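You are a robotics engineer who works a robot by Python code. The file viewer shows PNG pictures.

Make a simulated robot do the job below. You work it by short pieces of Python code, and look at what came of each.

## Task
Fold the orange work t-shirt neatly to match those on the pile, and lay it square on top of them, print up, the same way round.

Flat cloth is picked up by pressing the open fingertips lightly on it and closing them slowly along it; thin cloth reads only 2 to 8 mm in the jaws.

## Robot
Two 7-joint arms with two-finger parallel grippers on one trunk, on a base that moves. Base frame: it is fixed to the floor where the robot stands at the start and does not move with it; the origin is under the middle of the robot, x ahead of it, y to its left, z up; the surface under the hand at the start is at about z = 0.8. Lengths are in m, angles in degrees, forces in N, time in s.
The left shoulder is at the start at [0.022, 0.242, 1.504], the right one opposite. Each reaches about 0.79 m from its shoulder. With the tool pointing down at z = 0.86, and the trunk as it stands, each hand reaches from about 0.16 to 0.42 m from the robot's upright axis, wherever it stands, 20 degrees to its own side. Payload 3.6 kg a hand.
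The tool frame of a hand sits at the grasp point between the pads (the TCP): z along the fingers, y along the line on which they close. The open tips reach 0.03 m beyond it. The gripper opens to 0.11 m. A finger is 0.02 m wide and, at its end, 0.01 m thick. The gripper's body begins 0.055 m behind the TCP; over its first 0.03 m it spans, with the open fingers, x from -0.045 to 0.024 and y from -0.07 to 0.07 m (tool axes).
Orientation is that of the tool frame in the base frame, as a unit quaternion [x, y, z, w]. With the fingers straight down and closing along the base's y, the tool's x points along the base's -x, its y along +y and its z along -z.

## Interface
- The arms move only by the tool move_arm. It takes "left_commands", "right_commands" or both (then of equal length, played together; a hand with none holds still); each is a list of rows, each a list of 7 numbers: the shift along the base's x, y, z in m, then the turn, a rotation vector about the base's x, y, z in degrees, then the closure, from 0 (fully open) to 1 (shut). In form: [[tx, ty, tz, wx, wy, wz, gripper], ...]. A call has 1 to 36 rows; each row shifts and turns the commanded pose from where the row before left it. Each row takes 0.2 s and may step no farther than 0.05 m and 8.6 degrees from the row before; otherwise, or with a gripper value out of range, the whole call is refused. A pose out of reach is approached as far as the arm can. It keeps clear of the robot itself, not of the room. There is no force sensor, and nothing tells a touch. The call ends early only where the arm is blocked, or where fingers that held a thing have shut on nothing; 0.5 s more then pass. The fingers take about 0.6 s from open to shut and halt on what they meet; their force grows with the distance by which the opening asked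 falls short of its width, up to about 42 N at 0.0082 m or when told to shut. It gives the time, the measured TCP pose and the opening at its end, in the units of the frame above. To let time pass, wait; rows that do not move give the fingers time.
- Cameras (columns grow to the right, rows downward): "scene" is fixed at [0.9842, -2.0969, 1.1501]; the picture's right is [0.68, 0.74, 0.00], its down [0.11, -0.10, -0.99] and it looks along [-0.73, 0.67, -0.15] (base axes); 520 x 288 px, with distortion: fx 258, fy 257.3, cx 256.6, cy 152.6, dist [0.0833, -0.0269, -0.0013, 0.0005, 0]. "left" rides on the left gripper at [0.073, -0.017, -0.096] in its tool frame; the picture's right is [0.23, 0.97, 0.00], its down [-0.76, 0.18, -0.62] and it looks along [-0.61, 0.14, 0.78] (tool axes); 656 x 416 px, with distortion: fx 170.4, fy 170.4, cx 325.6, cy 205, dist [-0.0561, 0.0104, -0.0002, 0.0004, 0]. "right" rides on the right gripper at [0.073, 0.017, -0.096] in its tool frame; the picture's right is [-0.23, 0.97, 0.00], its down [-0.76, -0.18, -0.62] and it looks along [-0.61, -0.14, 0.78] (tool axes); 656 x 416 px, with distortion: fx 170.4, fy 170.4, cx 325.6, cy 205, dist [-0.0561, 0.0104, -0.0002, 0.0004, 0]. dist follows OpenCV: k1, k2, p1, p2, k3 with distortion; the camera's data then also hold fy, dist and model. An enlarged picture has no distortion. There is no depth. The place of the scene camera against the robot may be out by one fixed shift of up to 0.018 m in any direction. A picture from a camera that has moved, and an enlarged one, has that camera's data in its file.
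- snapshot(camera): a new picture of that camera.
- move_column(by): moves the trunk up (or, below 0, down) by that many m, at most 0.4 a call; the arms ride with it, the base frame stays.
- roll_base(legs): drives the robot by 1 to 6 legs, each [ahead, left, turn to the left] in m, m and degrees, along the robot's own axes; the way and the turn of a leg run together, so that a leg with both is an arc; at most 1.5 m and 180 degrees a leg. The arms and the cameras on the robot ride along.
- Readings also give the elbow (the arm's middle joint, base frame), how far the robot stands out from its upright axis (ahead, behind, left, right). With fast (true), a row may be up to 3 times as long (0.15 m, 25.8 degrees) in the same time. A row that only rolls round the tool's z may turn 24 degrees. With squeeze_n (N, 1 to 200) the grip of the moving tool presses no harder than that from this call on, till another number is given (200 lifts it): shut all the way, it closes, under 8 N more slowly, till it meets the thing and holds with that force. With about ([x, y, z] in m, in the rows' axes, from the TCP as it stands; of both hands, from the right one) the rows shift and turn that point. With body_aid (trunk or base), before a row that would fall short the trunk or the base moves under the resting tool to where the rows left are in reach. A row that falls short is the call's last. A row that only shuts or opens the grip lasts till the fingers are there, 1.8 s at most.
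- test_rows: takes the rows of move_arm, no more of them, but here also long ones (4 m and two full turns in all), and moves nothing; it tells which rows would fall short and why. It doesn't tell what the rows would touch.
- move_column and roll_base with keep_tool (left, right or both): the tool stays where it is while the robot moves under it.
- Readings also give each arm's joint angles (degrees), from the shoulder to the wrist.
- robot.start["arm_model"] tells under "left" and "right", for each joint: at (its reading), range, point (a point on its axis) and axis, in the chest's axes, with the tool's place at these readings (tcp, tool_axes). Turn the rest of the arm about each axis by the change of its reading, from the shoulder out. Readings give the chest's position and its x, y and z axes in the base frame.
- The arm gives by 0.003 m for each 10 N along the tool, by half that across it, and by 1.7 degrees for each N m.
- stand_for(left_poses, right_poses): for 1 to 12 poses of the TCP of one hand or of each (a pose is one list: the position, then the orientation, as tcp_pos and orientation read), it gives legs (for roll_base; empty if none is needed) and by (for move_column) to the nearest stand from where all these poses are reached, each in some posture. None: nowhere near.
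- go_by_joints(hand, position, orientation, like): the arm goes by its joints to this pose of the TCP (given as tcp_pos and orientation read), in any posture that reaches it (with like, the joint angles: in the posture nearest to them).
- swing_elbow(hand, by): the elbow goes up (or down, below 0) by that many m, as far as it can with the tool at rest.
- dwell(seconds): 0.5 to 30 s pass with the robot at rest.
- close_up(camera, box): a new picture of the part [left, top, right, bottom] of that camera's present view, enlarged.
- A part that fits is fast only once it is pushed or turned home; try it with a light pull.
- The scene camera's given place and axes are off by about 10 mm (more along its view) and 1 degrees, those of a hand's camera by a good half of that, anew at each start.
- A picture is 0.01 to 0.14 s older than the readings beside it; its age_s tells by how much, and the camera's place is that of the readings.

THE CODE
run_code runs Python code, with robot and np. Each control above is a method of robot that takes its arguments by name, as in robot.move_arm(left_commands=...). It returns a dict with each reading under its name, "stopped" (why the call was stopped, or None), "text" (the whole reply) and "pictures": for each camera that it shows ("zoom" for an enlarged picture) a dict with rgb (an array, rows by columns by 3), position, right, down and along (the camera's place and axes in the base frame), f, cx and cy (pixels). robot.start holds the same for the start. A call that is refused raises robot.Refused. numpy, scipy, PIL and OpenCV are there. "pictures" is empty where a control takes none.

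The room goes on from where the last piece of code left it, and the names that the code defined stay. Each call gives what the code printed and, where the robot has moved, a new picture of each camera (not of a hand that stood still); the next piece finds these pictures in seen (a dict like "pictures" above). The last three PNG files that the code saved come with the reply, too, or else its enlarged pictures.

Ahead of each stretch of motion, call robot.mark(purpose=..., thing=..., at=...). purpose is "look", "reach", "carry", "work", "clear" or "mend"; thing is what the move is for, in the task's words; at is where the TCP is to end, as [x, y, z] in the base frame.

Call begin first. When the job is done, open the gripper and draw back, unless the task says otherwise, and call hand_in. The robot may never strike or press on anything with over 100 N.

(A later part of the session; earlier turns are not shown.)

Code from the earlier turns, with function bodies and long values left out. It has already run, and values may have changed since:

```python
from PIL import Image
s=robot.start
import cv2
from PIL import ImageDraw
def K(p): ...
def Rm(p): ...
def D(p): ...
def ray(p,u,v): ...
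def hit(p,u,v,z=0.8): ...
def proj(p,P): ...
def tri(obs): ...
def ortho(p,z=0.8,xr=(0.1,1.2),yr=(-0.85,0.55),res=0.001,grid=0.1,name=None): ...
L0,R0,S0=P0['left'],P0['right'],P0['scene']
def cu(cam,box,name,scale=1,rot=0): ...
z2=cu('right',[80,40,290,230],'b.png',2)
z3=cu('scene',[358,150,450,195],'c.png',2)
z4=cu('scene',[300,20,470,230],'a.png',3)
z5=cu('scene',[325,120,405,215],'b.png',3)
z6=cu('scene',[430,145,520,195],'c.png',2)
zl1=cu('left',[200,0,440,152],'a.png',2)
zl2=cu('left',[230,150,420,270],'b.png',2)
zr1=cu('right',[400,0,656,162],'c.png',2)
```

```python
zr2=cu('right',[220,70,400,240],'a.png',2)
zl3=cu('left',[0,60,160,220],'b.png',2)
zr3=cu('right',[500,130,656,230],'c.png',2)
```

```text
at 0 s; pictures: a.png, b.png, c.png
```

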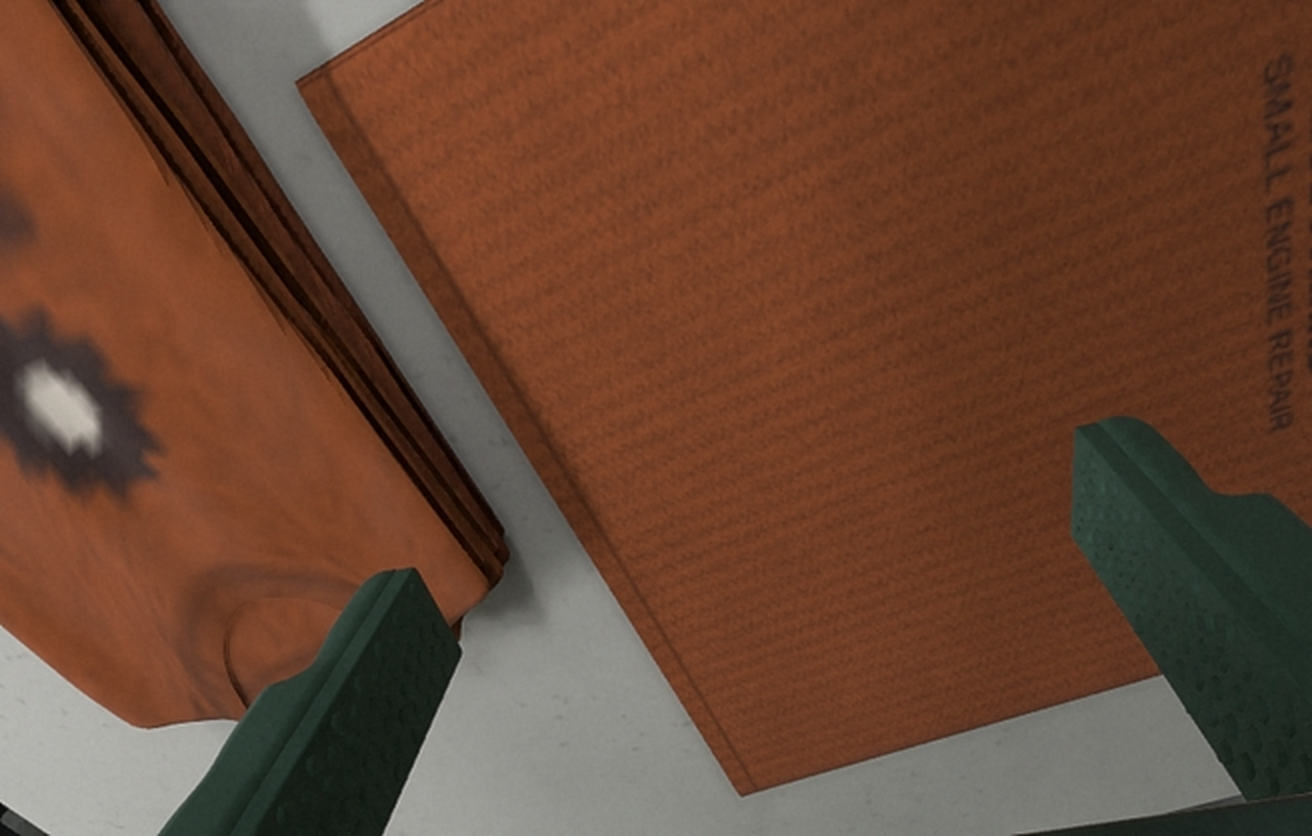

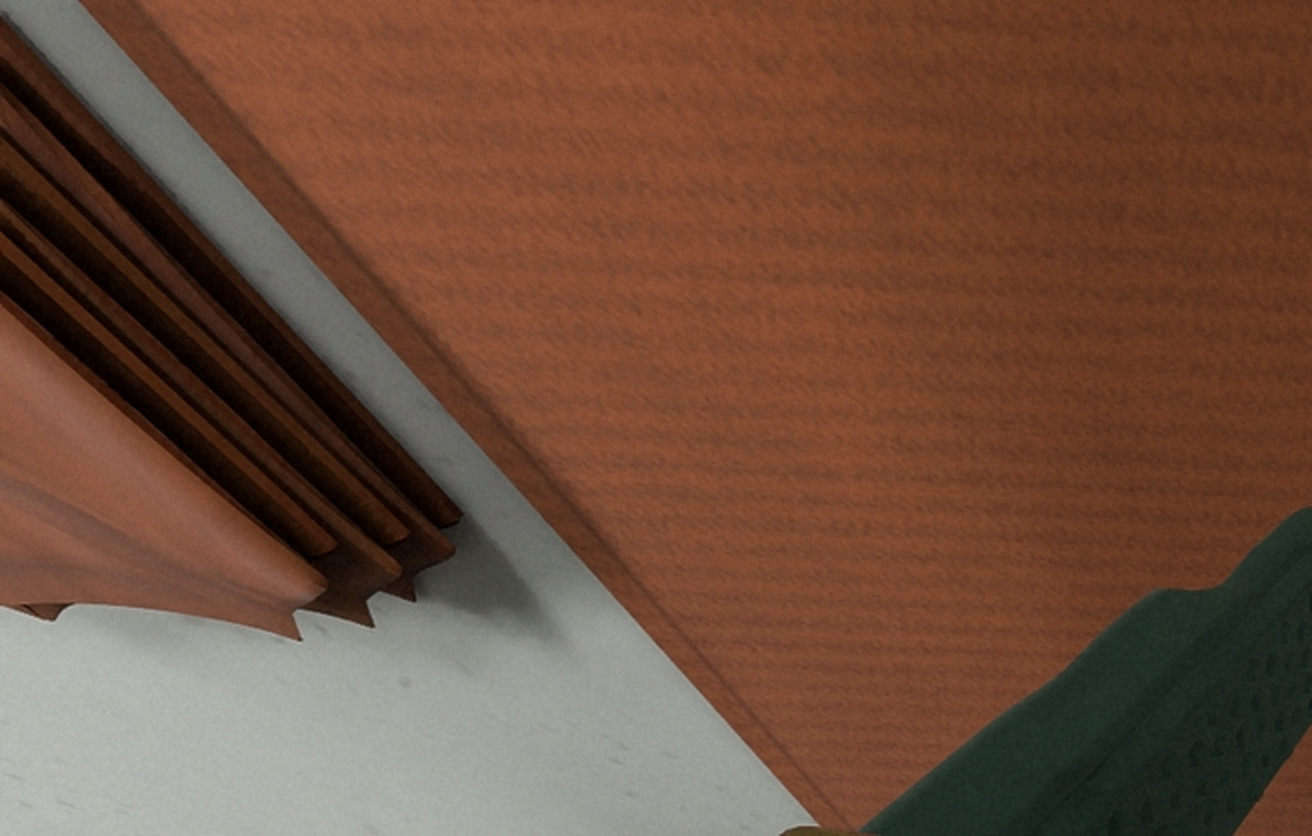

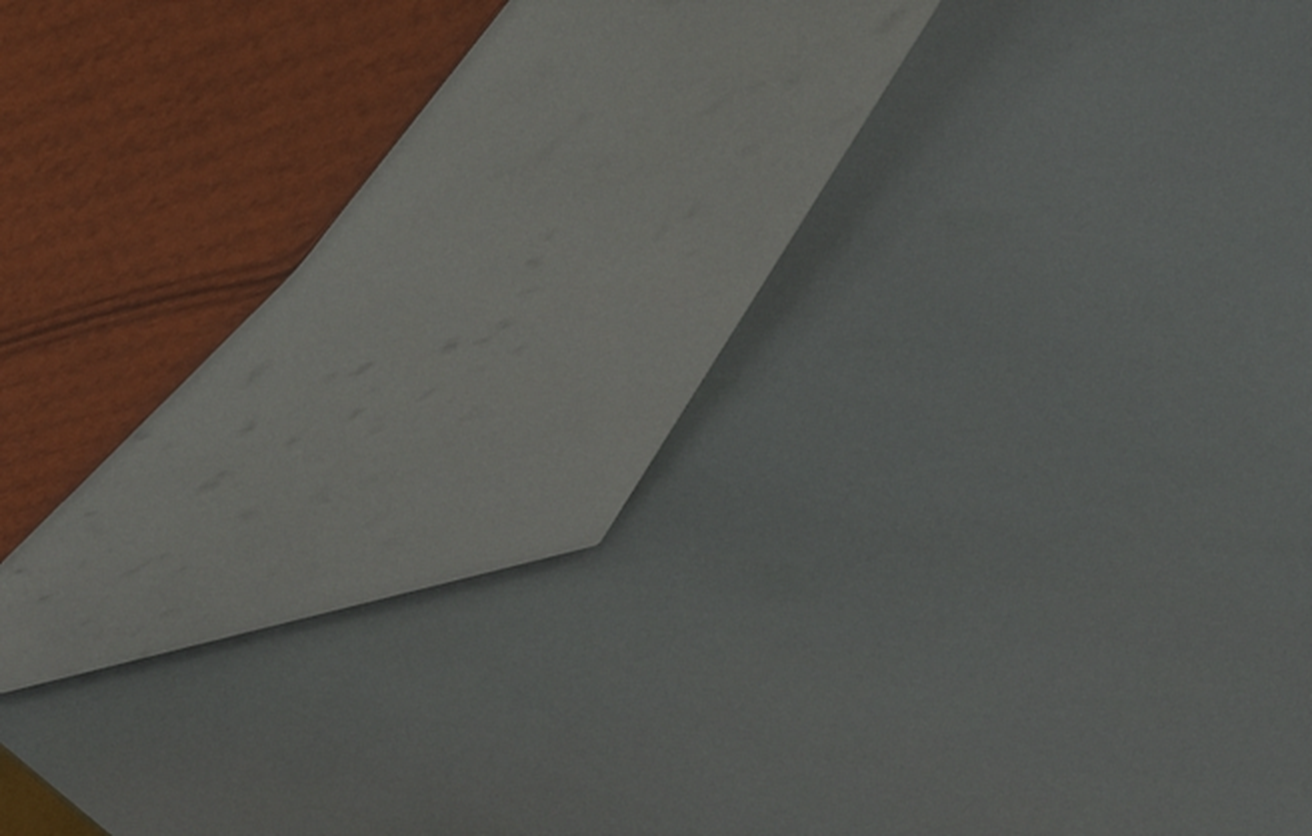

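```python
from scipy.optimize import least_squares
from scipy.spatial.transform import Rotation as Rot
def o(p,u,v,sc=2): return (p,(u+.5)/sc-.5,(v+.5)/sc-.5)
pts={
'print':[('L',o(zl2,487,191)),('R',o(zr1,433,549)),('S',o(z6,183,190)),('S',o(z3,968,157))],
'col_far':[('L',o(zl2,1031,380)),('R',o(zr1,963,511))],
'col_near':[('L',o(zl2,1153,10)),('L',o(zl1,1051,824)),('R',o(zr1,1210,5))],
'sh_far':[('L',o(zl2,836,597)),('R',o(zr3,294,272))],
'sh_near':[('L',o(zl1,1002,420))],
'pit_far':[('L',o(zl2,360,635)),('S',o(z6,722,261))],
'pit_near':[('L',o(zl1,282,202)),('S',o(z3,492,135))],
'slv_far_lo':[('L',o(zl2,333,697)),('S',o(z6,838,268))],
'slv_far_hi':[('S',o(z6,1003,251))],
'slv_near_lo':[('S',o(z3,410,129))],
'slv_near_hi':[('S',o(z3,313,92))],
'hem_far':[('R',o(zr2,742,796)),('S',o(z6,808,404))],
'hem_near':[('R',o(zr2,296,82)),('R',o(z2,891,216))],
'R_txt':[('L',o(zl2,258,378)),('R',o(zr1,203,802)),('R',o(zr2,1280,431))],
'S_txt':[('L',o(zl1,318,762)),('R',o(zr1,203,428)),('R',o(zr2,1279,55))],
'T_farleft':[('R',o(zr3,599,544)),('S',o(z6,980,193))],
'T_nearleft':[('S',o(z3,364,51)),('S',o(z5,997,297,3))],
'T_nearright':[('R',(R0,30,130)),('S',o(z5,536,579,3))],
}
free={
'P_print':[('R',o(z2,689,497)),('S',o(z3,455,216)),('S',o(z5,1068,424,3))],
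'P_nr':[('R',o(z2,221,322)),('S',o(z3,56,226))],
'P_nl':[('R',o(z2,598,38)),('S',o(z3,212,138))],
'P_colL':[('L',o(zl3,300,640)),('S',o(z3,976,265))],
}
def adj(p,c):
    q=dict(p);q['position']=np.array(p['position'])+c[:3];r=Rot.from_rotvec(c[3:])
    for k in('right','down','along'):q[k]=r.apply(p[k])
    return q
names=list(pts);fn=list(free);ci={'L':0,'R':1,'S':2}
def unpack(x):
    C=x[:18].reshape(3,6);h=x[18];XY=x[19:19+2*len(names)].reshape(-1,2);F=x[19+2*len(names):].reshape(-1,3)
    Pn={n:np.r_[XY[i],h-(0.004 if n.startswith('T_') else 0)] for i,n in enumerate(names)}
    Pn.update({n:F[i] for i,n in enumerate(fn)});return C,h,Pn
def res(x):
    C,h,Pn=unpack(x);r=[]
    for n,ob in {**pts,**free}.items():
        for c,(p,u,v) in ob:
            q=adj(p,C[ci[c]]);d=ray(q,u,v);e=np.cross(Pn[n]-q['position'],d)/np.linalg.norm(Pn[n]-q['position'])
            r+=list(e/((0.0008 if c=='S' else 0.002)*(4 if n in free else 1)))
    sg=np.array([[.005]*3+[.007]*3,[.005]*3+[.007]*3,[.012]*3+[.012]*3])
    return np.r_[r,(C/sg).ravel()]
x0=np.r_[np.zeros(18),0.81,np.concatenate([hit(*pts[n][0][1],0.81)[:2] for n in names]),np.concatenate([hit(*free[n][0][1],0.87) for n in fn])]
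so=least_squares(res,x0);C,h,Pn=unpack(so.x);print(so.cost,h);print(C[:,:3],np.degrees(C[:,3:]))
for n in Pn:print(n,Pn[n])
e=Pn['T_nearleft']-Pn['T_nearright'];print('table angle',np.degrees(np.arctan2(-e[0],e[1])))
e=Pn['hem_far']-Pn['hem_near'];print('shirt angle',np.degrees(np.arctan2(e[1],e[0])),np.linalg.norm(e))
e=Pn['pit_far']-Pn['pit_near'];print('shirt angle',np.degrees(np.arctan2(e[1],e[0])),np.linalg.norm(e))
```

```text
9.420119368188299 0.8113829624237803
[[-0.0001  0.0027  0.0004]
 [ 0.0017 -0.0026 -0.0009]
 [-0.0088 -0.0003  0.003 ]] [[ 0.2635 -0.2592 -0.1173]
 [ 0.0442  0.0577  0.5495]
 [ 0.2083  0.4562 -0.2362]]
print [0.501  0.1622 0.8114]
col_far [0.5359 0.3853 0.8114]
col_near [0.3867 0.359  0.8114]
sh_far [0.6783 0.3513 0.8114]
sh_near [0.2666 0.277  0.8114]
pit_far [0.7585 0.135  0.8114]
pit_near [0.2689 0.0478 0.8114]
slv_far_lo [0.809  0.1253 0.8114]
slv_far_hi [0.8642 0.2695 0.8114]
slv_near_lo [0.2259 0.0263 0.8114]
slv_near_hi [0.1205 0.1395 0.8114]
hem_far [ 0.833  -0.2677  0.8114]
hem_near [ 0.3482 -0.3579  0.8114]
R_txt [0.6061 0.0845 0.8114]
S_txt [0.4318 0.0527 0.8114]
T_farleft [0.8383 0.5363 0.8074]
T_nearleft [0.0531 0.4046 0.8074]
T_nearright [ 0.3077 -0.924   0.8074]
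P_print [ 0.4396 -0.516   0.8589]
P_nr [ 0.3175 -0.6733  0.8583]
P_nl [ 0.2779 -0.4122  0.8657]
P_colL [ 0.6295 -0.4201  0.8499]
table angle 10.848505767250728
shirt angle 10.54096823784836 0.49314505463057523
shirt angle 10.095014697470472 0.49732578797789906
at 0 s; pictures: none, as the robot has not moved
```

```python
TH=np.radians(10.4)
U=np.array([np.cos(TH),np.sin(TH),0]);V=np.array([-np.sin(TH),np.cos(TH),0]);Z=np.array([0,0,1.])
def W(u,v,z): return U*u+V*v+Z*z
def T(P): return np.array([P@U,P@V,P[2]])
for n in Pn:print(n,T(Pn[n]))
def orthoT(p,z=0.811,ur=(0.05,1.0),vr=(-0.9,0.42),res=0.001,grid=0.05,name=None):
    xs=np.arange(ur[1],ur[0],-res);ys=np.arange(vr[1],vr[0],-res)
    X,Y=np.meshgrid(xs,ys,indexing='ij')
    u,v=proj(p,X[...,None]*U+Y[...,None]*V+Z*z)
    im=Image.fromarray(cv2.remap(np.ascontiguousarray(p['rgb']),u.astype('f4'),v.astype('f4'),cv2.INTER_CUBIC))
    if grid:
        d=ImageDraw.Draw(im,'RGBA')
        for x in np.arange(np.ceil(ur[0]/grid)*grid,ur[1],grid):
            r=(ur[1]-x)/res;d.line([0,r,im.width,r],fill=(0,255,255,70));d.text((2,r),'%.2f'%x,fill=(0,0,255,255))
        for y in np.arange(np.ceil(vr[0]/grid)*grid,vr[1],grid):
            c=(vr[1]-y)/res;d.line([c,0,c,im.height],fill=(0,255,255,70));d.text((c+2,2),'%.2f'%y,fill=(0,0,255,255))
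    if name: im.save(name)
    return im
orthoT(adj(z2,C[1]),z=0.86,ur=(0.1,0.65),vr=(-0.85,-0.35),res=0.0005,name='a.png')
orthoT(adj(z2,C[1]),z=0.812,ur=(0.1,0.65),vr=(-0.85,-0.35),res=0.0005,name='b.png')
Q0=Rot.from_quat([0,1,0,0])
def ori(yaw,tilt=0,tdir=0):
    # yaw about z from table axes (0: closing along v, camera toward robot); tilt: fingers lean toward direction tdir (deg from u)
    a=TH+np.radians(tdir);ax=np.array([np.sin(a),-np.cos(a),0])
    return Rot.from_rotvec(ax*np.radians(tilt))*Rot.from_euler('z',TH+np.radians(yaw))*Q0
def pose(u,v,z,r): return list(map(float,W(u,v,z)))+list(map(float,r.as_quat()))
print(ori(0,30,0).apply([0,0,1]))
for uu in (0.39,0.5,0.55,0.6,0.655):
  for nm,(yl,yr,t) in {'closeU in':(90,-90,0),'closeU out':(-90,90,0),'closeV':(0,0,0),'closeV30':(0,0,30)}.items():
    try:
        r=robot.stand_for(left_poses=[pose(uu,0.22,0.837,ori(yl,t))],right_poses=[pose(uu,-0.38,0.837,ori(yr,t))])
        print(uu,nm,r['text'][:300].replace('\n',' | '))
    except Exception as e: print(e)
```

```text
print [0.5221 0.0691 0.8114]
col_far [0.5966 0.2822 0.8114]
col_near [0.4452 0.2832 0.8114]
sh_far [0.7306 0.2231 0.8114]
sh_near [0.3122 0.2243 0.8114]
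pit_far [ 0.7704 -0.0042  0.8114]
pit_near [ 0.2731 -0.0015  0.8114]
slv_far_lo [ 0.8183 -0.0228  0.8114]
slv_far_hi [0.8986 0.1091 0.8114]
slv_near_lo [ 0.227  -0.0149  0.8114]
slv_near_hi [0.1437 0.1154 0.8114]
hem_far [ 0.771  -0.4136  0.8114]
hem_near [ 0.2779 -0.4149  0.8114]
R_txt [ 0.6114 -0.0263  0.8114]
S_txt [ 0.4343 -0.0261  0.8114]
T_farleft [0.9213 0.3762 0.8074]
T_nearleft [0.1253 0.3884 0.8074]
T_nearright [ 0.1358 -0.9644  0.8074]
P_print [ 0.3393 -0.5869  0.8589]
P_nr [ 0.1907 -0.7195  0.8583]
P_nl [ 0.1989 -0.4556  0.8657]
P_colL [ 0.5434 -0.5269  0.8499]
[ 0.4918  0.0903 -0.866 ]
0.39 closeU in legs: [] | by: -0.3
0.39 closeU out legs: [] | by: -0.3
0.39 closeV legs: [] | by: -0.3
0.39 closeV30 legs: [] | by: -0.2
0.5 closeU in legs: [] | by: -0.4
0.5 closeU out legs: [] | by: -0.4
0.5 closeV legs: [] | by: -0.4
0.5 closeV30 legs: [] | by: -0.3
0.55 closeU in legs: [] | by: -0.5
0.55 closeU out legs: [] | by: -0.5
0.55 closeV legs: [] | by: -0.5
0.55 closeV30 legs: [] | by: -0.4
0.6 closeU in legs: [] | by: -0.6
0.6 closeU out legs: [] | by: -0.6
0.6 closeV legs: [] | by: -0.6
0.6 closeV30 legs: [] | by: -0.4
0.655 closeU in legs: [] | by: -0.6
0.655 closeU out legs: [] | by: -0.6
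0.655 closeV legs: [] | by: -0.6
0.655 closeV30 legs: [] | by: -0.5
at 0 s; pictures: scene, a.png, b.png
```

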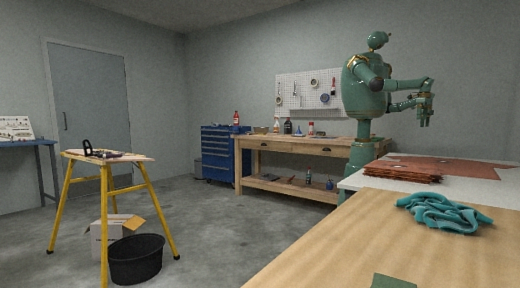

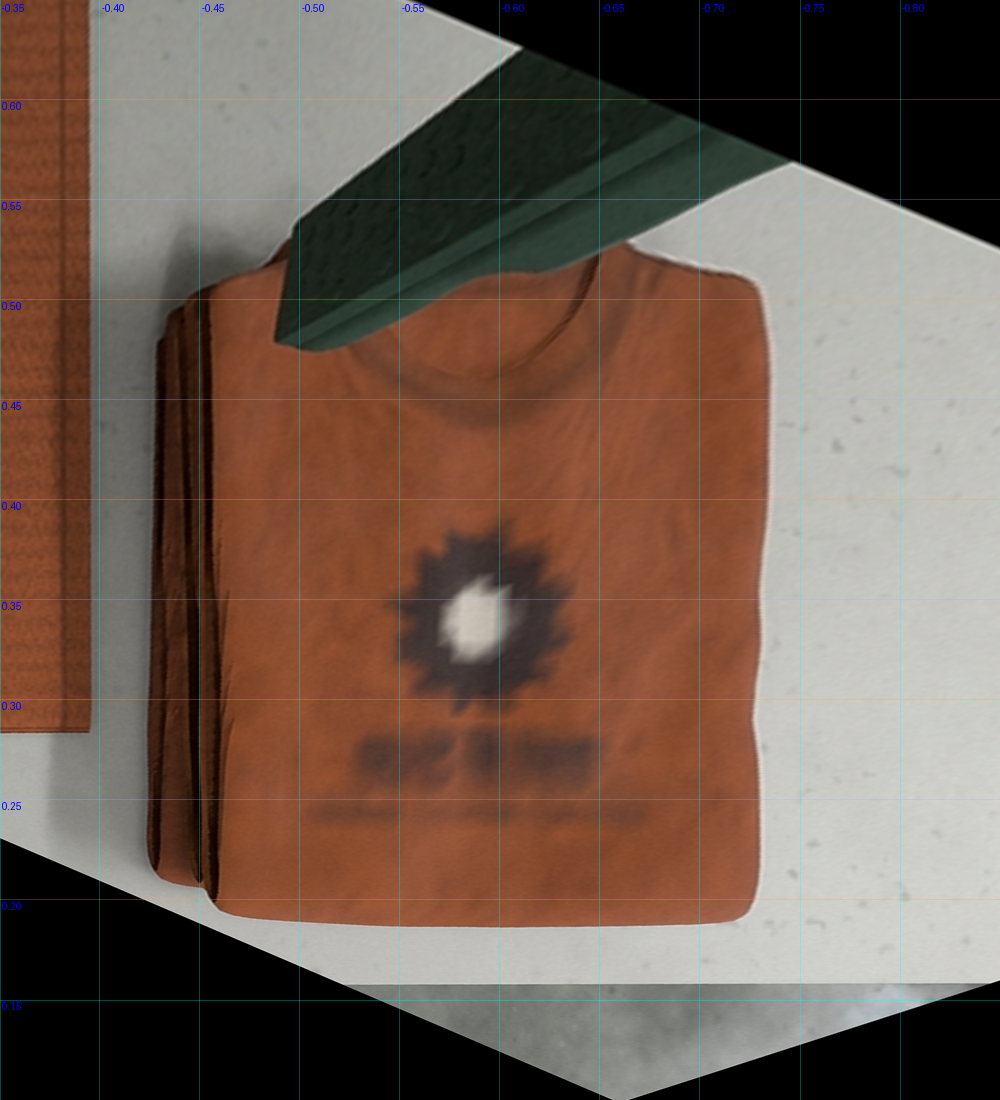

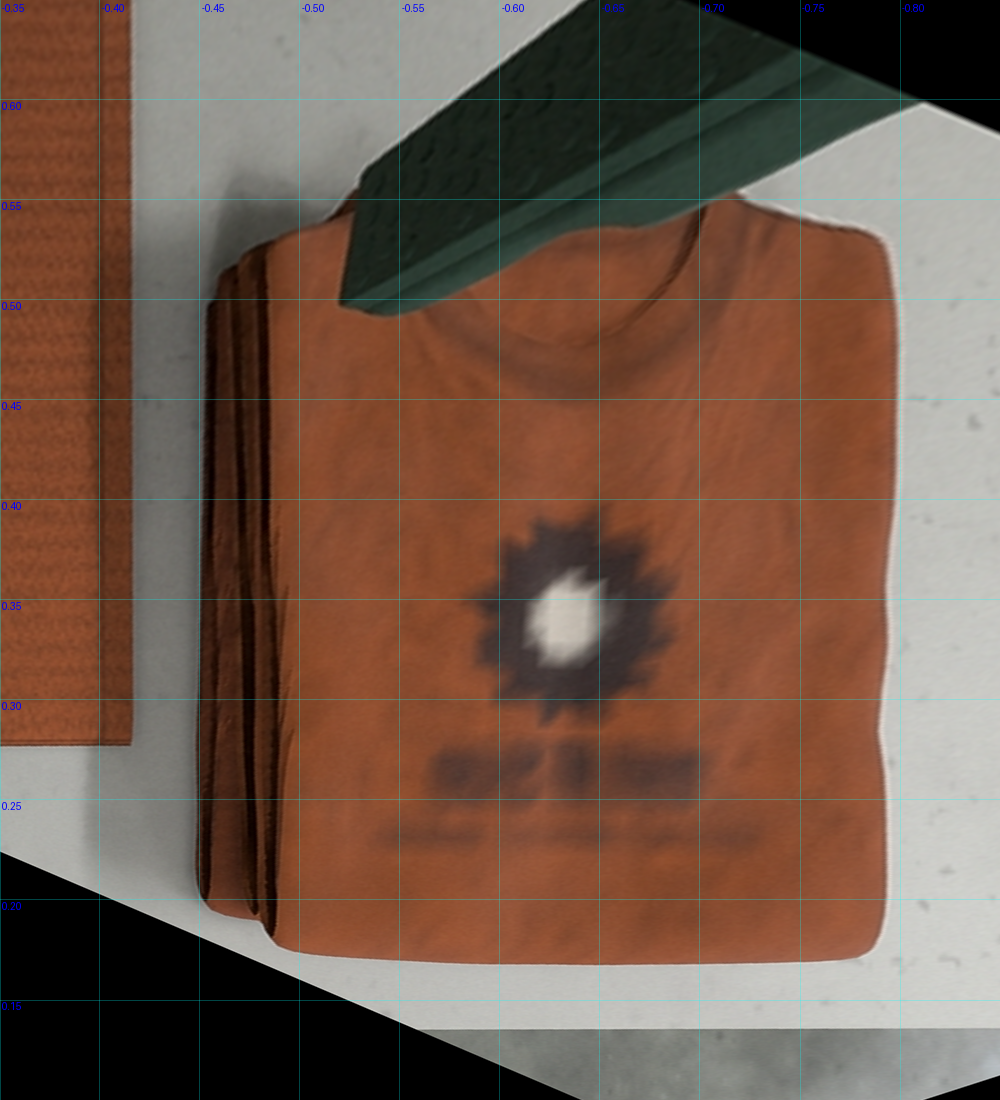

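```python
import time
t0=time.time()
for z in (0.84,1.1,0.6):
    out=[]
    for x in np.arange(0.40,0.90,0.025):
        r=robot.stand_for(left_poses=[[float(x),0.24,z,0,1,0,0]])
        out.append((round(float(x),3),r.get('by'),r.get('legs')))
        if r.get('legs'):break
    print(z,[(a,b) if not c else (a,b,c) for a,b,c in out])
print(time.time()-t0)
# chest outline from the scene picture
def onplane(p,u,v):
    d=ray(p,u,v);o_=np.array(p['position']);n=np.array([-0.425,0.905,0]);return o_+d*(-(o_@n))/(d@n)
zz=adj(z4,C[2])
for nm,(u,v) in {'belly bottom':(880,404),'belly front':(965,385),'chest front':(975,290),'collar':(875,490),'mid top':(875,503),'low top':(860,592),'back':(785,250)}.items():
    P=onplane(zz,u/3,v/3);print(nm,P,np.hypot(*P[:2]))
```

```text
0.84 [(0.4, -0.2), (0.425, -0.2), (0.45, -0.3), (0.475, -0.3), (0.5, -0.3), (0.525, -0.4), (0.55, -0.4), (0.575, -0.4), (0.6, -0.5), (0.625, -0.5), (0.65, -0.6), (0.675, -0.6), (0.7, -0.4, [[0.0, 0.0, -60.0]])]
1.1 [(0.4, 0.0), (0.425, 0.0), (0.45, 0.0), (0.475, -0.1), (0.5, -0.1), (0.525, -0.2), (0.55, -0.1, [[0.0, 0.0, -15.0]])]
0.6 [(0.4, -0.4), (0.425, -0.4), (0.45, -0.4), (0.475, -0.4), (0.5, -0.5), (0.525, -0.5), (0.55, -0.5), (0.575, -0.5), (0.6, -0.6), (0.625, -0.6), (0.65, -0.6), (0.675, -0.6), (0.7, -0.6), (0.725, -0.6), (0.75, -0.6), (0.775, -0.5, [[0.3, 0.75, 0.0], [0.0, 0.0, -90.0]])]
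6.105667352676392
belly bottom [-0.0037 -0.0017  1.119 ] 0.004045025772723951
belly front [0.1307 0.0614 1.1554] 0.14444606420110145
chest front [0.1364 0.0641 1.3326] 0.1506987140878838
collar [-0.004  -0.0019  0.9494] 0.004455048347251812
mid top [-0.0028 -0.0013  0.9234] 0.0031237147046213817
low top [-0.0199 -0.0093  0.7419] 0.021940899269633725
back [-0.1765 -0.0829  1.4226] 0.1950405468850737
at 0 s; pictures: scene
```

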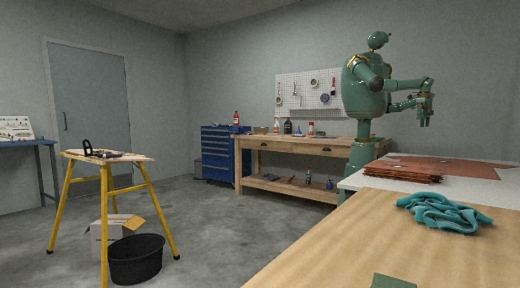

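```python
def oriB(yaw,tilt=0,tdir=0):
    a=np.radians(tdir);ax=np.array([np.sin(a),-np.cos(a),0])
    return Rot.from_rotvec(ax*np.radians(tilt))*Rot.from_euler('z',np.radians(yaw))*Q0
def longrows(p0,r0,way):
    rows=[];p=np.array(p0);r=r0
    for q,rr in way:
        rows.append(list(map(float,np.array(q)-p))+list(map(float,np.degrees((rr*r.inv()).as_rotvec())))+[0.0]);p=np.array(q);r=rr
    return rows
dz=0.27
for hand,sg in(('left',1),('right',-1)):
  for yaw in (90,-90):
    for (a,t) in ((0.22,0),(0.3,0),(0.3,30),(0.35,45)):
        y=yaw*sg
        way=[((0.51,0.307*sg,0.837+dz),oriB(y)),((0.48,0.307*sg,1.05+dz),oriB(y,t/2)),((0.42,0.307*sg,1.2+dz),oriB(y,t)),((a+0.04,0.307*sg,1.3+dz),oriB(y,t)),((a,0.307*sg,1.36+dz),oriB(y,t)),((0.45,0.307*sg,1.1+dz),oriB(y,t/2)),((0.6,0.307*sg,0.85+dz),oriB(y,12))]
        r=robot.test_rows(**{hand+'_commands':longrows(s[hand+'_tcp_pos'],Rot.from_quat(s[hand+'_orientation']),way)})
        print(hand,'cam in' if yaw==90 else 'cam out',a,t,r['text'][:420].replace('\n',' | '))
```

```text
left cam in 0.22 0 left hand would fall short: row 4, 5, 6 (row 4: joint 5 at its end (1 is at the shoulder); short by 0.095 m and 0.0 degrees; another posture of the arm reaches the last pose; with body_aid the robot looks for a place from which the rows are in reach)
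left cam in 0.3 0 left hand would fall short: row 4, 5, 6 (row 4: joint 5 at its end (1 is at the shoulder); short by 0.054 m and 0.0 degrees; another posture of the arm reaches the last pose; with body_aid the robot looks for a place from which the rows are in reach)
left cam in 0.3 30 left hand would fall short: row 4, 5, 6 (row 4: joint 1, 7 at its end (1 is at the shoulder); short by 0.012 m and 0.0 degrees; another posture of the arm reaches the last pose; with body_aid the robot looks for a place from which the rows are in reach)
left cam in 0.35 45 left hand would fall short: row 3, 5 (row 3: joint 3, 7 at its end (1 is at the shoulder); short by 0.065 m and 10.0 degrees; another posture of the arm reaches the last pose; with body_aid the robot looks for a place from which the rows are in reach)
left cam out 0.22 0 left hand would fall short: row 4, 5, 6 (row 4: joint 5 at its end (1 is at the shoulder); short by 0.095 m and 0.0 degrees; another posture of the arm reaches the last pose; with body_aid the robot looks for a place from which the rows are in reach)
left cam out 0.3 0 left hand would fall short: row 4, 5, 6 (row 4: joint 5 at its end (1 is at the shoulder); short by 0.054 m and 0.0 degrees; another posture of the arm reaches the last pose; with body_aid the robot looks for a place from which the rows are in reach)
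left cam out 0.3 30 every row is in reach
left cam out 0.35 45 every row is in reach
right cam in 0.22 0 right hand would fall short: row 4, 5, 6 (row 4: joint 5, 7 at its end (1 is at the shoulder); short by 0.095 m and 0.0 degrees; another posture of the arm reaches the last pose; with body_aid the robot looks for a place from which the rows are in reach)
right cam in 0.3 0 right hand would fall short: row 4, 5, 6 (row 4: joint 5, 7 at its end (1 is at the shoulder); short by 0.053 m and 0.0 degrees; another posture of the arm reaches the last pose; with body_aid the robot looks for a place from which the rows are in reach)
right cam in 0.3 30 right hand would fall short: row 4, 5, 6 (row 4: joint 1, 7 at its end (1 is at the shoulder); short by 0.012 m and 0.0 degrees; another posture of the arm reaches the last pose; with body_aid the robot looks for a place from which the rows are in reach)
right cam in 0.35 45 right hand would fall short: row 3, 5 (row 3: joint 3, 7 at its end (1 is at the shoulder); short by 0.05 m and 8.0 degrees; another posture of the arm reaches the last pose; with body_aid the robot looks for a place from which the rows are in reach)
right cam out 0.22 0 right hand would fall short: row 4, 5, 6 (row 4: joint 5 at its end (1 is at the shoulder); short by 0.095 m and 0.0 degrees; another posture of the arm reaches the last pose; with body_aid the robot looks for a place from which the rows are in reach)
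right cam out 0.3 0 right hand would fall short: row 4, 5, 6 (row 4: joint 5 at its end (1 is at the shoulder); short by 0.054 m and 0.0 degrees; another posture of the arm reaches the last pose; with body_aid the robot looks for a place from which the rows are in reach)
right cam out 0.3 30 every row is in reach
right cam out 0.35 45 every row is in reach
at 0 s; pictures: scene
```

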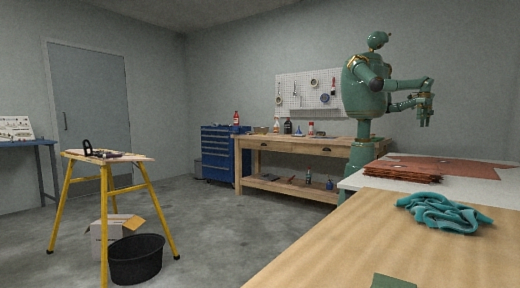

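```python
for hand,sg in(('left',1),('right',-1)):
    for (a,t) in ((0.22,30),(0.25,25),(0.25,35),(0.27,30)):
        y=-90*sg
        way=[((0.53,0.307*sg,0.837+dz),oriB(y)),((0.52,0.307*sg,1.05+dz),oriB(y,t/3)),((0.45,0.307*sg,1.22+dz),oriB(y,t*.8)),((a+0.08,0.307*sg,1.33+dz),oriB(y,t)),((a,0.307*sg,1.36+dz),oriB(y,t)),((a,0.307*sg,1.29+dz),oriB(y,t)),((0.45,0.307*sg,1.1+dz),oriB(y,t/2)),((0.61,0.307*sg,0.85+dz),oriB(y,12))]
        r=robot.test_rows(**{hand+'_commands':longrows(s[hand+'_tcp_pos'],Rot.from_quat(s[hand+'_orientation']),way)})
        print(hand,a,t,r['text'][:220].replace('\n',' | '))
```

```text
left 0.22 30 left hand would fall short: row 5, 6 (row 5: joint 1, 5 at its end (1 is at the shoulder); short by 0.048 m and 0.0 degrees; another posture of the arm reaches the last pose; with body_aid the robot looks for a place fro
left 0.25 25 left hand would fall short: row 5, 6 (row 5: joint 1, 5 at its end (1 is at the shoulder); short by 0.039 m and 0.0 degrees; another posture of the arm reaches the last pose; with body_aid the robot looks for a place fro
left 0.25 35 left hand would fall short: row 5 (row 5: joint 1, 5 at its end (1 is at the shoulder); short by 0.006 m and 0.0 degrees; another posture of the arm reaches the last pose; with body_aid the robot looks for a place from w
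left 0.27 30 left hand would fall short: row 5 (row 5: joint 1, 5 at its end (1 is at the shoulder); short by 0.004 m and 0.0 degrees; another posture of the arm reaches the last pose; with body_aid the robot looks for a place from w
right 0.22 30 right hand would fall short: row 5, 6 (row 5: joint 1, 5 at its end (1 is at the shoulder); short by 0.048 m and 0.0 degrees; another posture of the arm reaches the last pose; with body_aid the robot looks for a place fr
right 0.25 25 right hand would fall short: row 5, 6 (row 5: joint 1, 5 at its end (1 is at the shoulder); short by 0.038 m and 0.0 degrees; another posture of the arm reaches the last pose; with body_aid the robot looks for a place fr
right 0.25 35 right hand would fall short: row 5 (row 5: joint 1, 5 at its end (1 is at the shoulder); short by 0.006 m and 0.0 degrees; another posture of the arm reaches the last pose; with body_aid the robot looks for a place from 
right 0.27 30 right hand would fall short: row 5 (row 5: joint 1, 5 at its end (1 is at the shoulder); short by 0.004 m and 0.0 degrees; another posture of the arm reaches the last pose; with body_aid the robot looks for a place from
at 0 s; pictures: scene
```

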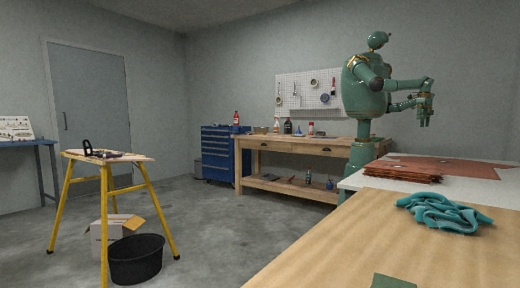

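```python
from scipy.interpolate import PchipInterpolator
from scipy.spatial.transform import Slerp
CMD={};LAST=[s];LOG=[]
def sync(r,hands=('left','right')):
    for h_ in hands:
        g=CMD[h_][2] if h_ in CMD else 0.0
        CMD[h_]=[np.array(r[h_+'_tcp_pos'],float),Rot.from_quat(r[h_+'_orientation']),g]
sync(s)
def G(w): return float(np.clip(1-w/0.11,0,1))
def rep(r):
    LAST[0]=r
    print('t',r['time_s'],'stopped',r['stopped'])
    for h_ in('left','right'):
        if h_+'_tcp_pos' in r:
            p=np.array(r[h_+'_tcp_pos']);e=(Rot.from_quat(r[h_+'_orientation'])*CMD[h_][1].inv()).as_rotvec()
            print(' ',h_,'uvz',T(p),'err',T(p-CMD[h_][0])*1000,'rot',np.round(np.degrees(e),1),'w',r[h_+'_grip_width'],'J',r.get(h_+'_joint angles'),'elb',T(np.array(r[h_+'_elbow'])))
    if 'robot x, y, heading' in r:
        b=r['robot x, y, heading'];print('  base',T(np.array([b[0],b[1],0]))[:2],b[2],'chest',T(np.array(r['chest position'])),r['chest axes'][2])
def plan(ways,step=0.03,rstep=7.0,n=None,ease=0.5):
    # ways: hand -> list of (pos,rot,grip); same count for both hands; one smooth path through them
    hs=list(ways);Wp={h_:[tuple(CMD[h_])]+[(np.array(a,float),b,c) for a,b,c in ways[h_]] for h_ in hs}
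    m=len(Wp[hs[0]]);seg=[]
    for i in range(m-1):
        c=0.3
        for h_ in hs:
            a,b=Wp[h_][i],Wp[h_][i+1]
            c=max(c,np.linalg.norm(b[0]-a[0])/step,np.degrees((b[1]*a[1].inv()).magnitude())/rstep)
        seg.append(c)
    tt=np.r_[0,np.cumsum(seg)]
    if n is None: n=max(1,int(np.ceil(tt[-1])))
    while True:
        x=np.linspace(0,1,n+1);x=((1-ease)*x+ease*(3*x*x-2*x**3))*tt[-1];x=np.clip(x,0,tt[-1]);out={};ok=True
        for h_ in hs:
            Pp=PchipInterpolator(tt,np.array([w[0] for w in Wp[h_]]))(x) if m>2 else np.array([Wp[h_][0][0]+(Wp[h_][1][0]-Wp[h_][0][0])*k/tt[-1] for k in x])
            Rr=Slerp(tt,Rot.concatenate([w[1] for w in Wp[h_]]))(x);g=np.interp(x,tt,[w[2] for w in Wp[h_]])
            rows=[]
            for i in range(n):
                d=Pp[i+1]-Pp[i];w=np.degrees((Rr[i+1]*Rr[i].inv()).as_rotvec())
                if np.linalg.norm(d)>0.0495 or np.linalg.norm(w)>8.5: ok=False
                rows.append([float(k) for k in(*d,*w,np.clip(g[i+1],0,1))])
            out[h_]=rows
        if ok:return out
        n+=1
def test(rows):
    for h_,rw in rows.items():
        k=int(np.ceil(len(rw)/36));mr=[]
        for i in range(0,len(rw),k):
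            ch=rw[i:i+k];R_=Rot.identity()
            for c in ch:R_=Rot.from_rotvec(np.radians(c[3:6]))*R_
            mr.append([float(v) for v in(*np.sum([c[:3] for c in ch],0),*np.degrees(R_.as_rotvec()),ch[-1][6])])
        t=robot.test_rows(**{h_+'_commands':mr})['text'];print(h_,len(rw),t[:350])
        if 'every row is in reach' not in t: return False
    return True
def run(rows,**kw):
    n=len(next(iter(rows.values())))
    for i in range(0,n,36):
        r=robot.move_arm(**{h_+'_commands':rw[i:i+36] for h_,rw in rows.items()},**kw)
        for h_,rw in rows.items():
            for c in rw[i:i+36]:
                CMD[h_]=[CMD[h_][0]+np.array(c[:3]),Rot.from_rotvec(np.radians(c[3:6]))*CMD[h_][1],c[6]]
        if r['stopped']:
            rep(r);print(r['text']);sync(r,list(rows));return r
    rep(r);return r
def go(ways,check=True,kw={},**k):
    rows=plan(ways,**k)
    if check and not test(rows): raise RuntimeError('out of reach')
    return run(rows,**kw)
def base_to(u,v,hd,**kw):
    b=LAST[0]['robot x, y, heading'];d=W(u,v,0)[:2]-np.array(b[:2]);dt=np.degrees(TH)+hd-b[2]
    a=np.radians(b[2]+dt/2);leg=[float(d@[np.cos(a),np.sin(a)]),float(d@[-np.sin(a),np.cos(a)]),float(dt)]
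    r=robot.roll_base(legs=[leg],**kw);sync(r);rep(r);return r
def col(by,**kw):
    r=robot.move_column(by=by,**kw);sync(r);rep(r);return r
GL=(0.383,0.222);GR=(0.383,-0.392)
robot.mark(purpose='reach',thing='orange work t-shirt, shoulder and hem at the near fold line',at=list(map(float,W(*GL,0.837))))
base_to(-0.17,-0.075,0)
r=go({'left':[(W(*GL,1.21),ori(-90),G(0.055))],'right':[(W(*GR,1.21),ori(90),G(0.055))]},step=0.04)
P1=r['pictures']
```

```text
t 2.4 stopped None
  left uvz [0.194  0.1197 1.0759] err [0. 0. 0.] rot [0. 0. 0.] w 0.1102 J [6.6, -3.0, -6.3, 103.1, 53.4, -141.8, 61.4] elb [-0.0851  0.1509  1.1979]
  right uvz [ 0.2721 -0.2528  1.1427] err [0. 0. 0.] rot [0. 0. 0.] w 0.1102 J [49.1, 32.6, -62.4, 92.8, 93.9, -114.7, 88.8] elb [ 0.0683 -0.4588  1.3319]
  base [-0.1733 -0.0724] 10.2 chest [-0.1671 -0.0708  1.5039] [0.0061, 0.0013, 1.0]
left 14 every row is in reach
right 14 every row is in reach
t 5.9 stopped None
  left uvz [0.3824 0.2222 1.2102] err [-0.6027  0.2207  0.2   ] rot [0.2 0.  0.2] w 0.0541 J [49.9, 14.0, -13.5, 62.9, 76.0, -142.0, -28.7] elb [0.1018 0.2397 1.3279]
  right uvz [ 0.382  -0.3919  1.2099] err [-0.9696  0.0978 -0.1   ] rot [ 0.1  0.2 -0.1] w 0.0541 J [60.8, 32.1, -50.1, 61.2, 97.7, -119.1, -31.1] elb [ 0.1007 -0.4596  1.3839]
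  base [-0.1733 -0.0724] 10.2 chest [-0.1677 -0.0712  1.5039] [0.0057, 0.001, 1.0]
at 6 s; pictures: scene, right, left
```

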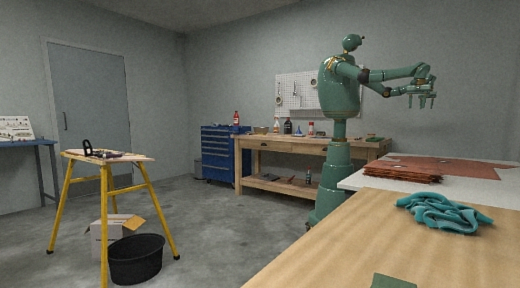

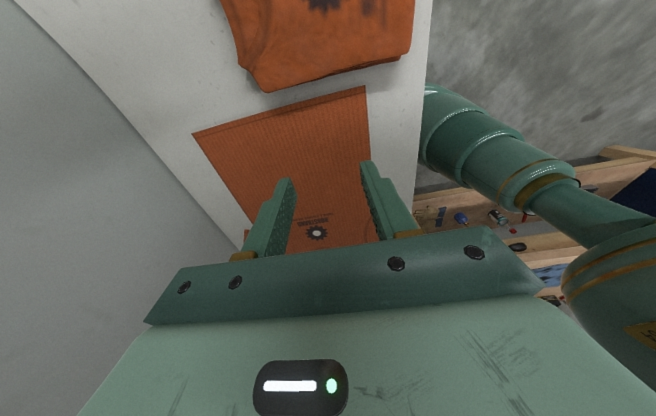

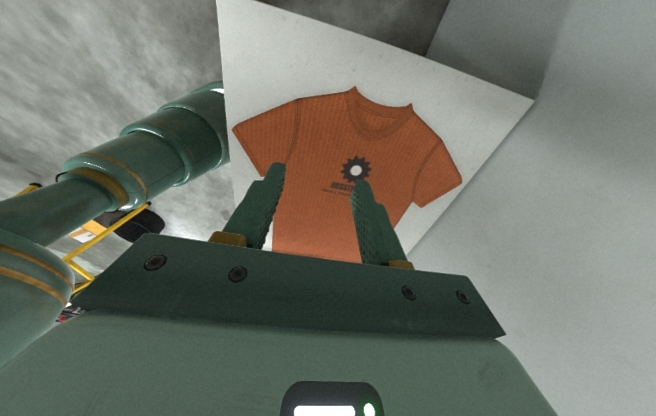

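```python
orthoT(P1['left'],name='a.png',vr=(-0.5,0.45));orthoT(P1['right'],name='b.png',vr=(-0.7,0.3))
r=col(-0.27);P2=r['pictures'];print(r['text'])
```

```text
Traceback (most recent call last):
  File "code13", line 2, in <module>
    orthoT(P1['left'],name='a.png',vr=(-0.5,0.45));orthoT(P1['right'],name='b.png',vr=(-0.7,0.3))
           ~~^^^^^^^^
KeyError: 'left'
at 6 s; pictures: none, as the robot has not moved
```

```python
P1=dict(seen);print(P1.keys())
orthoT(P1['left'],name='a.png',vr=(-0.5,0.45));orthoT(P1['right'],name='b.png',vr=(-0.7,0.3))
r=col(-0.27);print(r['text'])
```

```text
dict_keys(['scene', 'right', 'left'])
t 9.7 stopped None
  left uvz [0.3828 0.2217 0.9421] err [0. 0. 0.] rot [0. 0. 0.] w 0.0541 J [54.3, 28.6, -32.5, 77.1, 97.6, -138.7, -14.8] elb [0.1151 0.306  1.062 ]
  right uvz [ 0.3818 -0.3921  0.9414] err [0. 0. 0.] rot [0. 0. 0.] w 0.0541 J [64.0, 40.1, -53.5, 75.8, 103.6, -119.6, -22.9] elb [ 0.1124 -0.4953  1.1099]
  base [-0.1733 -0.0725] 10.2 chest [-0.1309 -0.0707  1.2333] [0.1072, 0.0196, 0.994]
time_s: 9.7
left_tcp_pos: [0.3365, 0.2872, 0.9421]
left_orientation: [0.637, 0.77, 0.002, -0.001]
left_grip_width: 0.0541
left_joint angles: [54.3, 28.6, -32.5, 77.1, 97.6, -138.7, -14.8]
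left_elbow: [0.058, 0.3218, 1.062]
right_tcp_pos: [0.4463, -0.3167, 0.9414]
right_orientation: [0.767, -0.641, -0.001, 0.001]
right_grip_width: 0.0541
right_joint angles: [64.0, 40.1, -53.5, 75.8, 103.6, -119.6, -22.9]
right_elbow: [0.2, -0.4669, 1.1099]
trunk travel left (down, up): [-0.347, 0.416]
robot x, y, heading: [-0.1574, -0.1026, 10.2]
stands out: [0.61, 0.3, 0.45, 0.5]
chest position: [-0.116, -0.0932, 1.2333]
chest axes: [[0.9778, 0.1789, -0.109], [-0.18, 0.9837, 0.0], [0.1072, 0.0196, 0.994]]
at 10 s; pictures: scene, right, left, a.png, b.png
```

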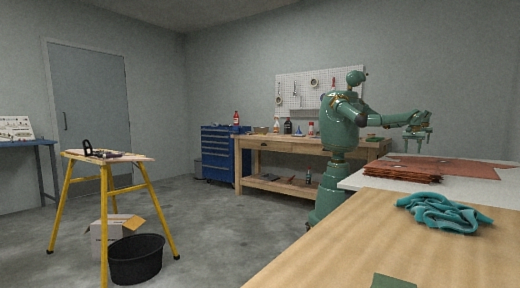

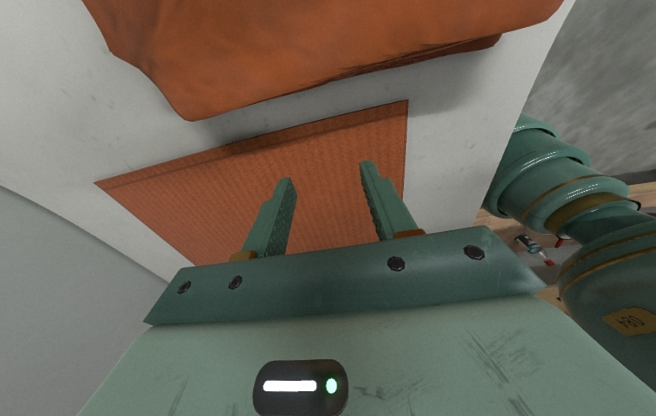

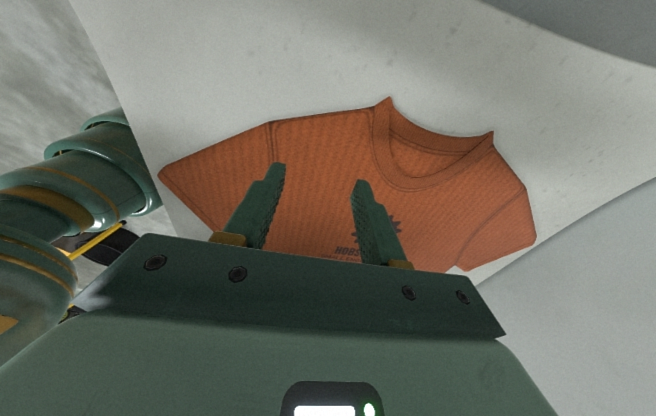

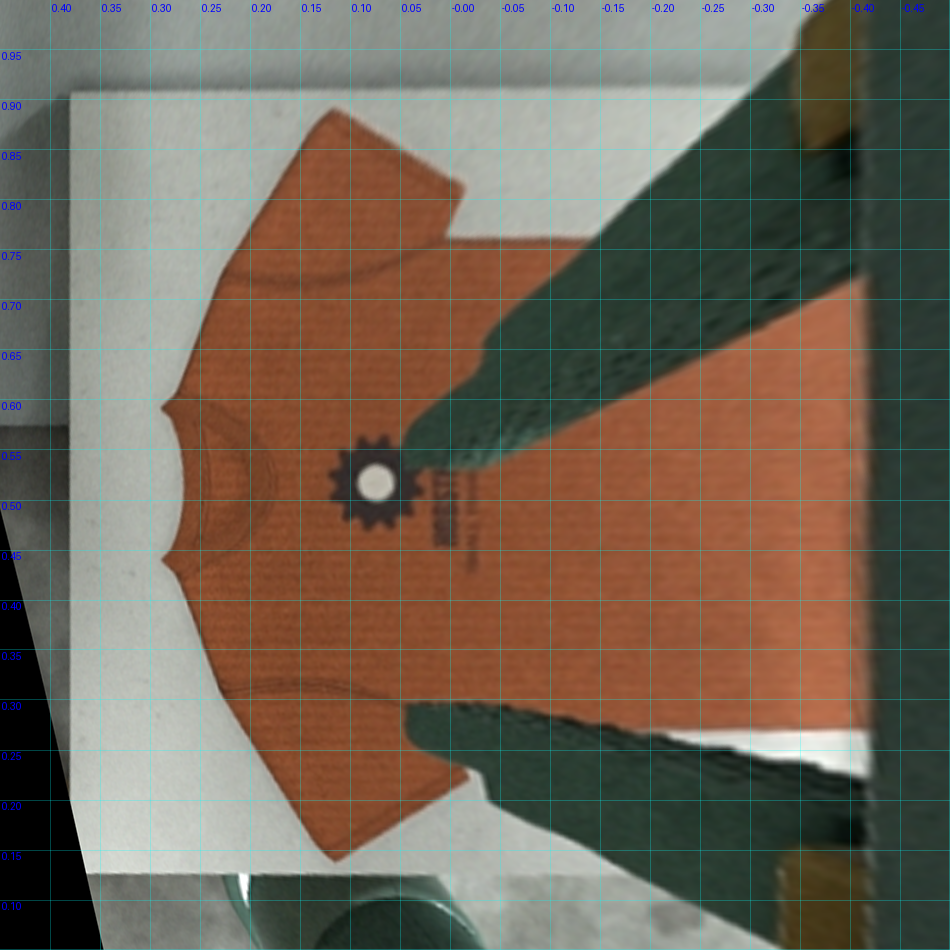

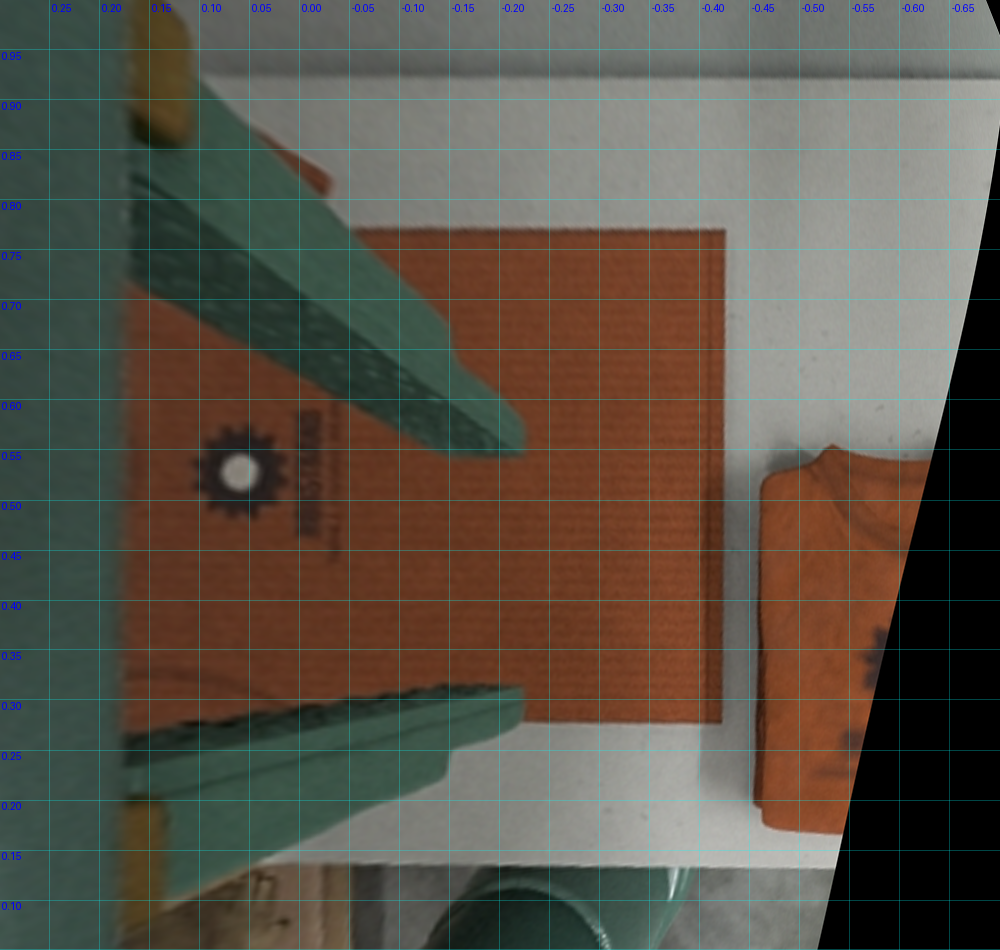

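```python
P2=dict(seen)
zl4=cu('left',[150,70,550,290],'a.png',2)
zr4=cu('right',[80,60,440,290],'b.png',2)
im=Image.new('RGB',(1400,800))
im.paste(Image.fromarray(P1['left']['rgb']).crop((220,75,470,225)).resize((1000,600),Image.LANCZOS),(0,0))
im.save('c.png')
```

```text
at 10 s; pictures: a.png, b.png, c.png
```

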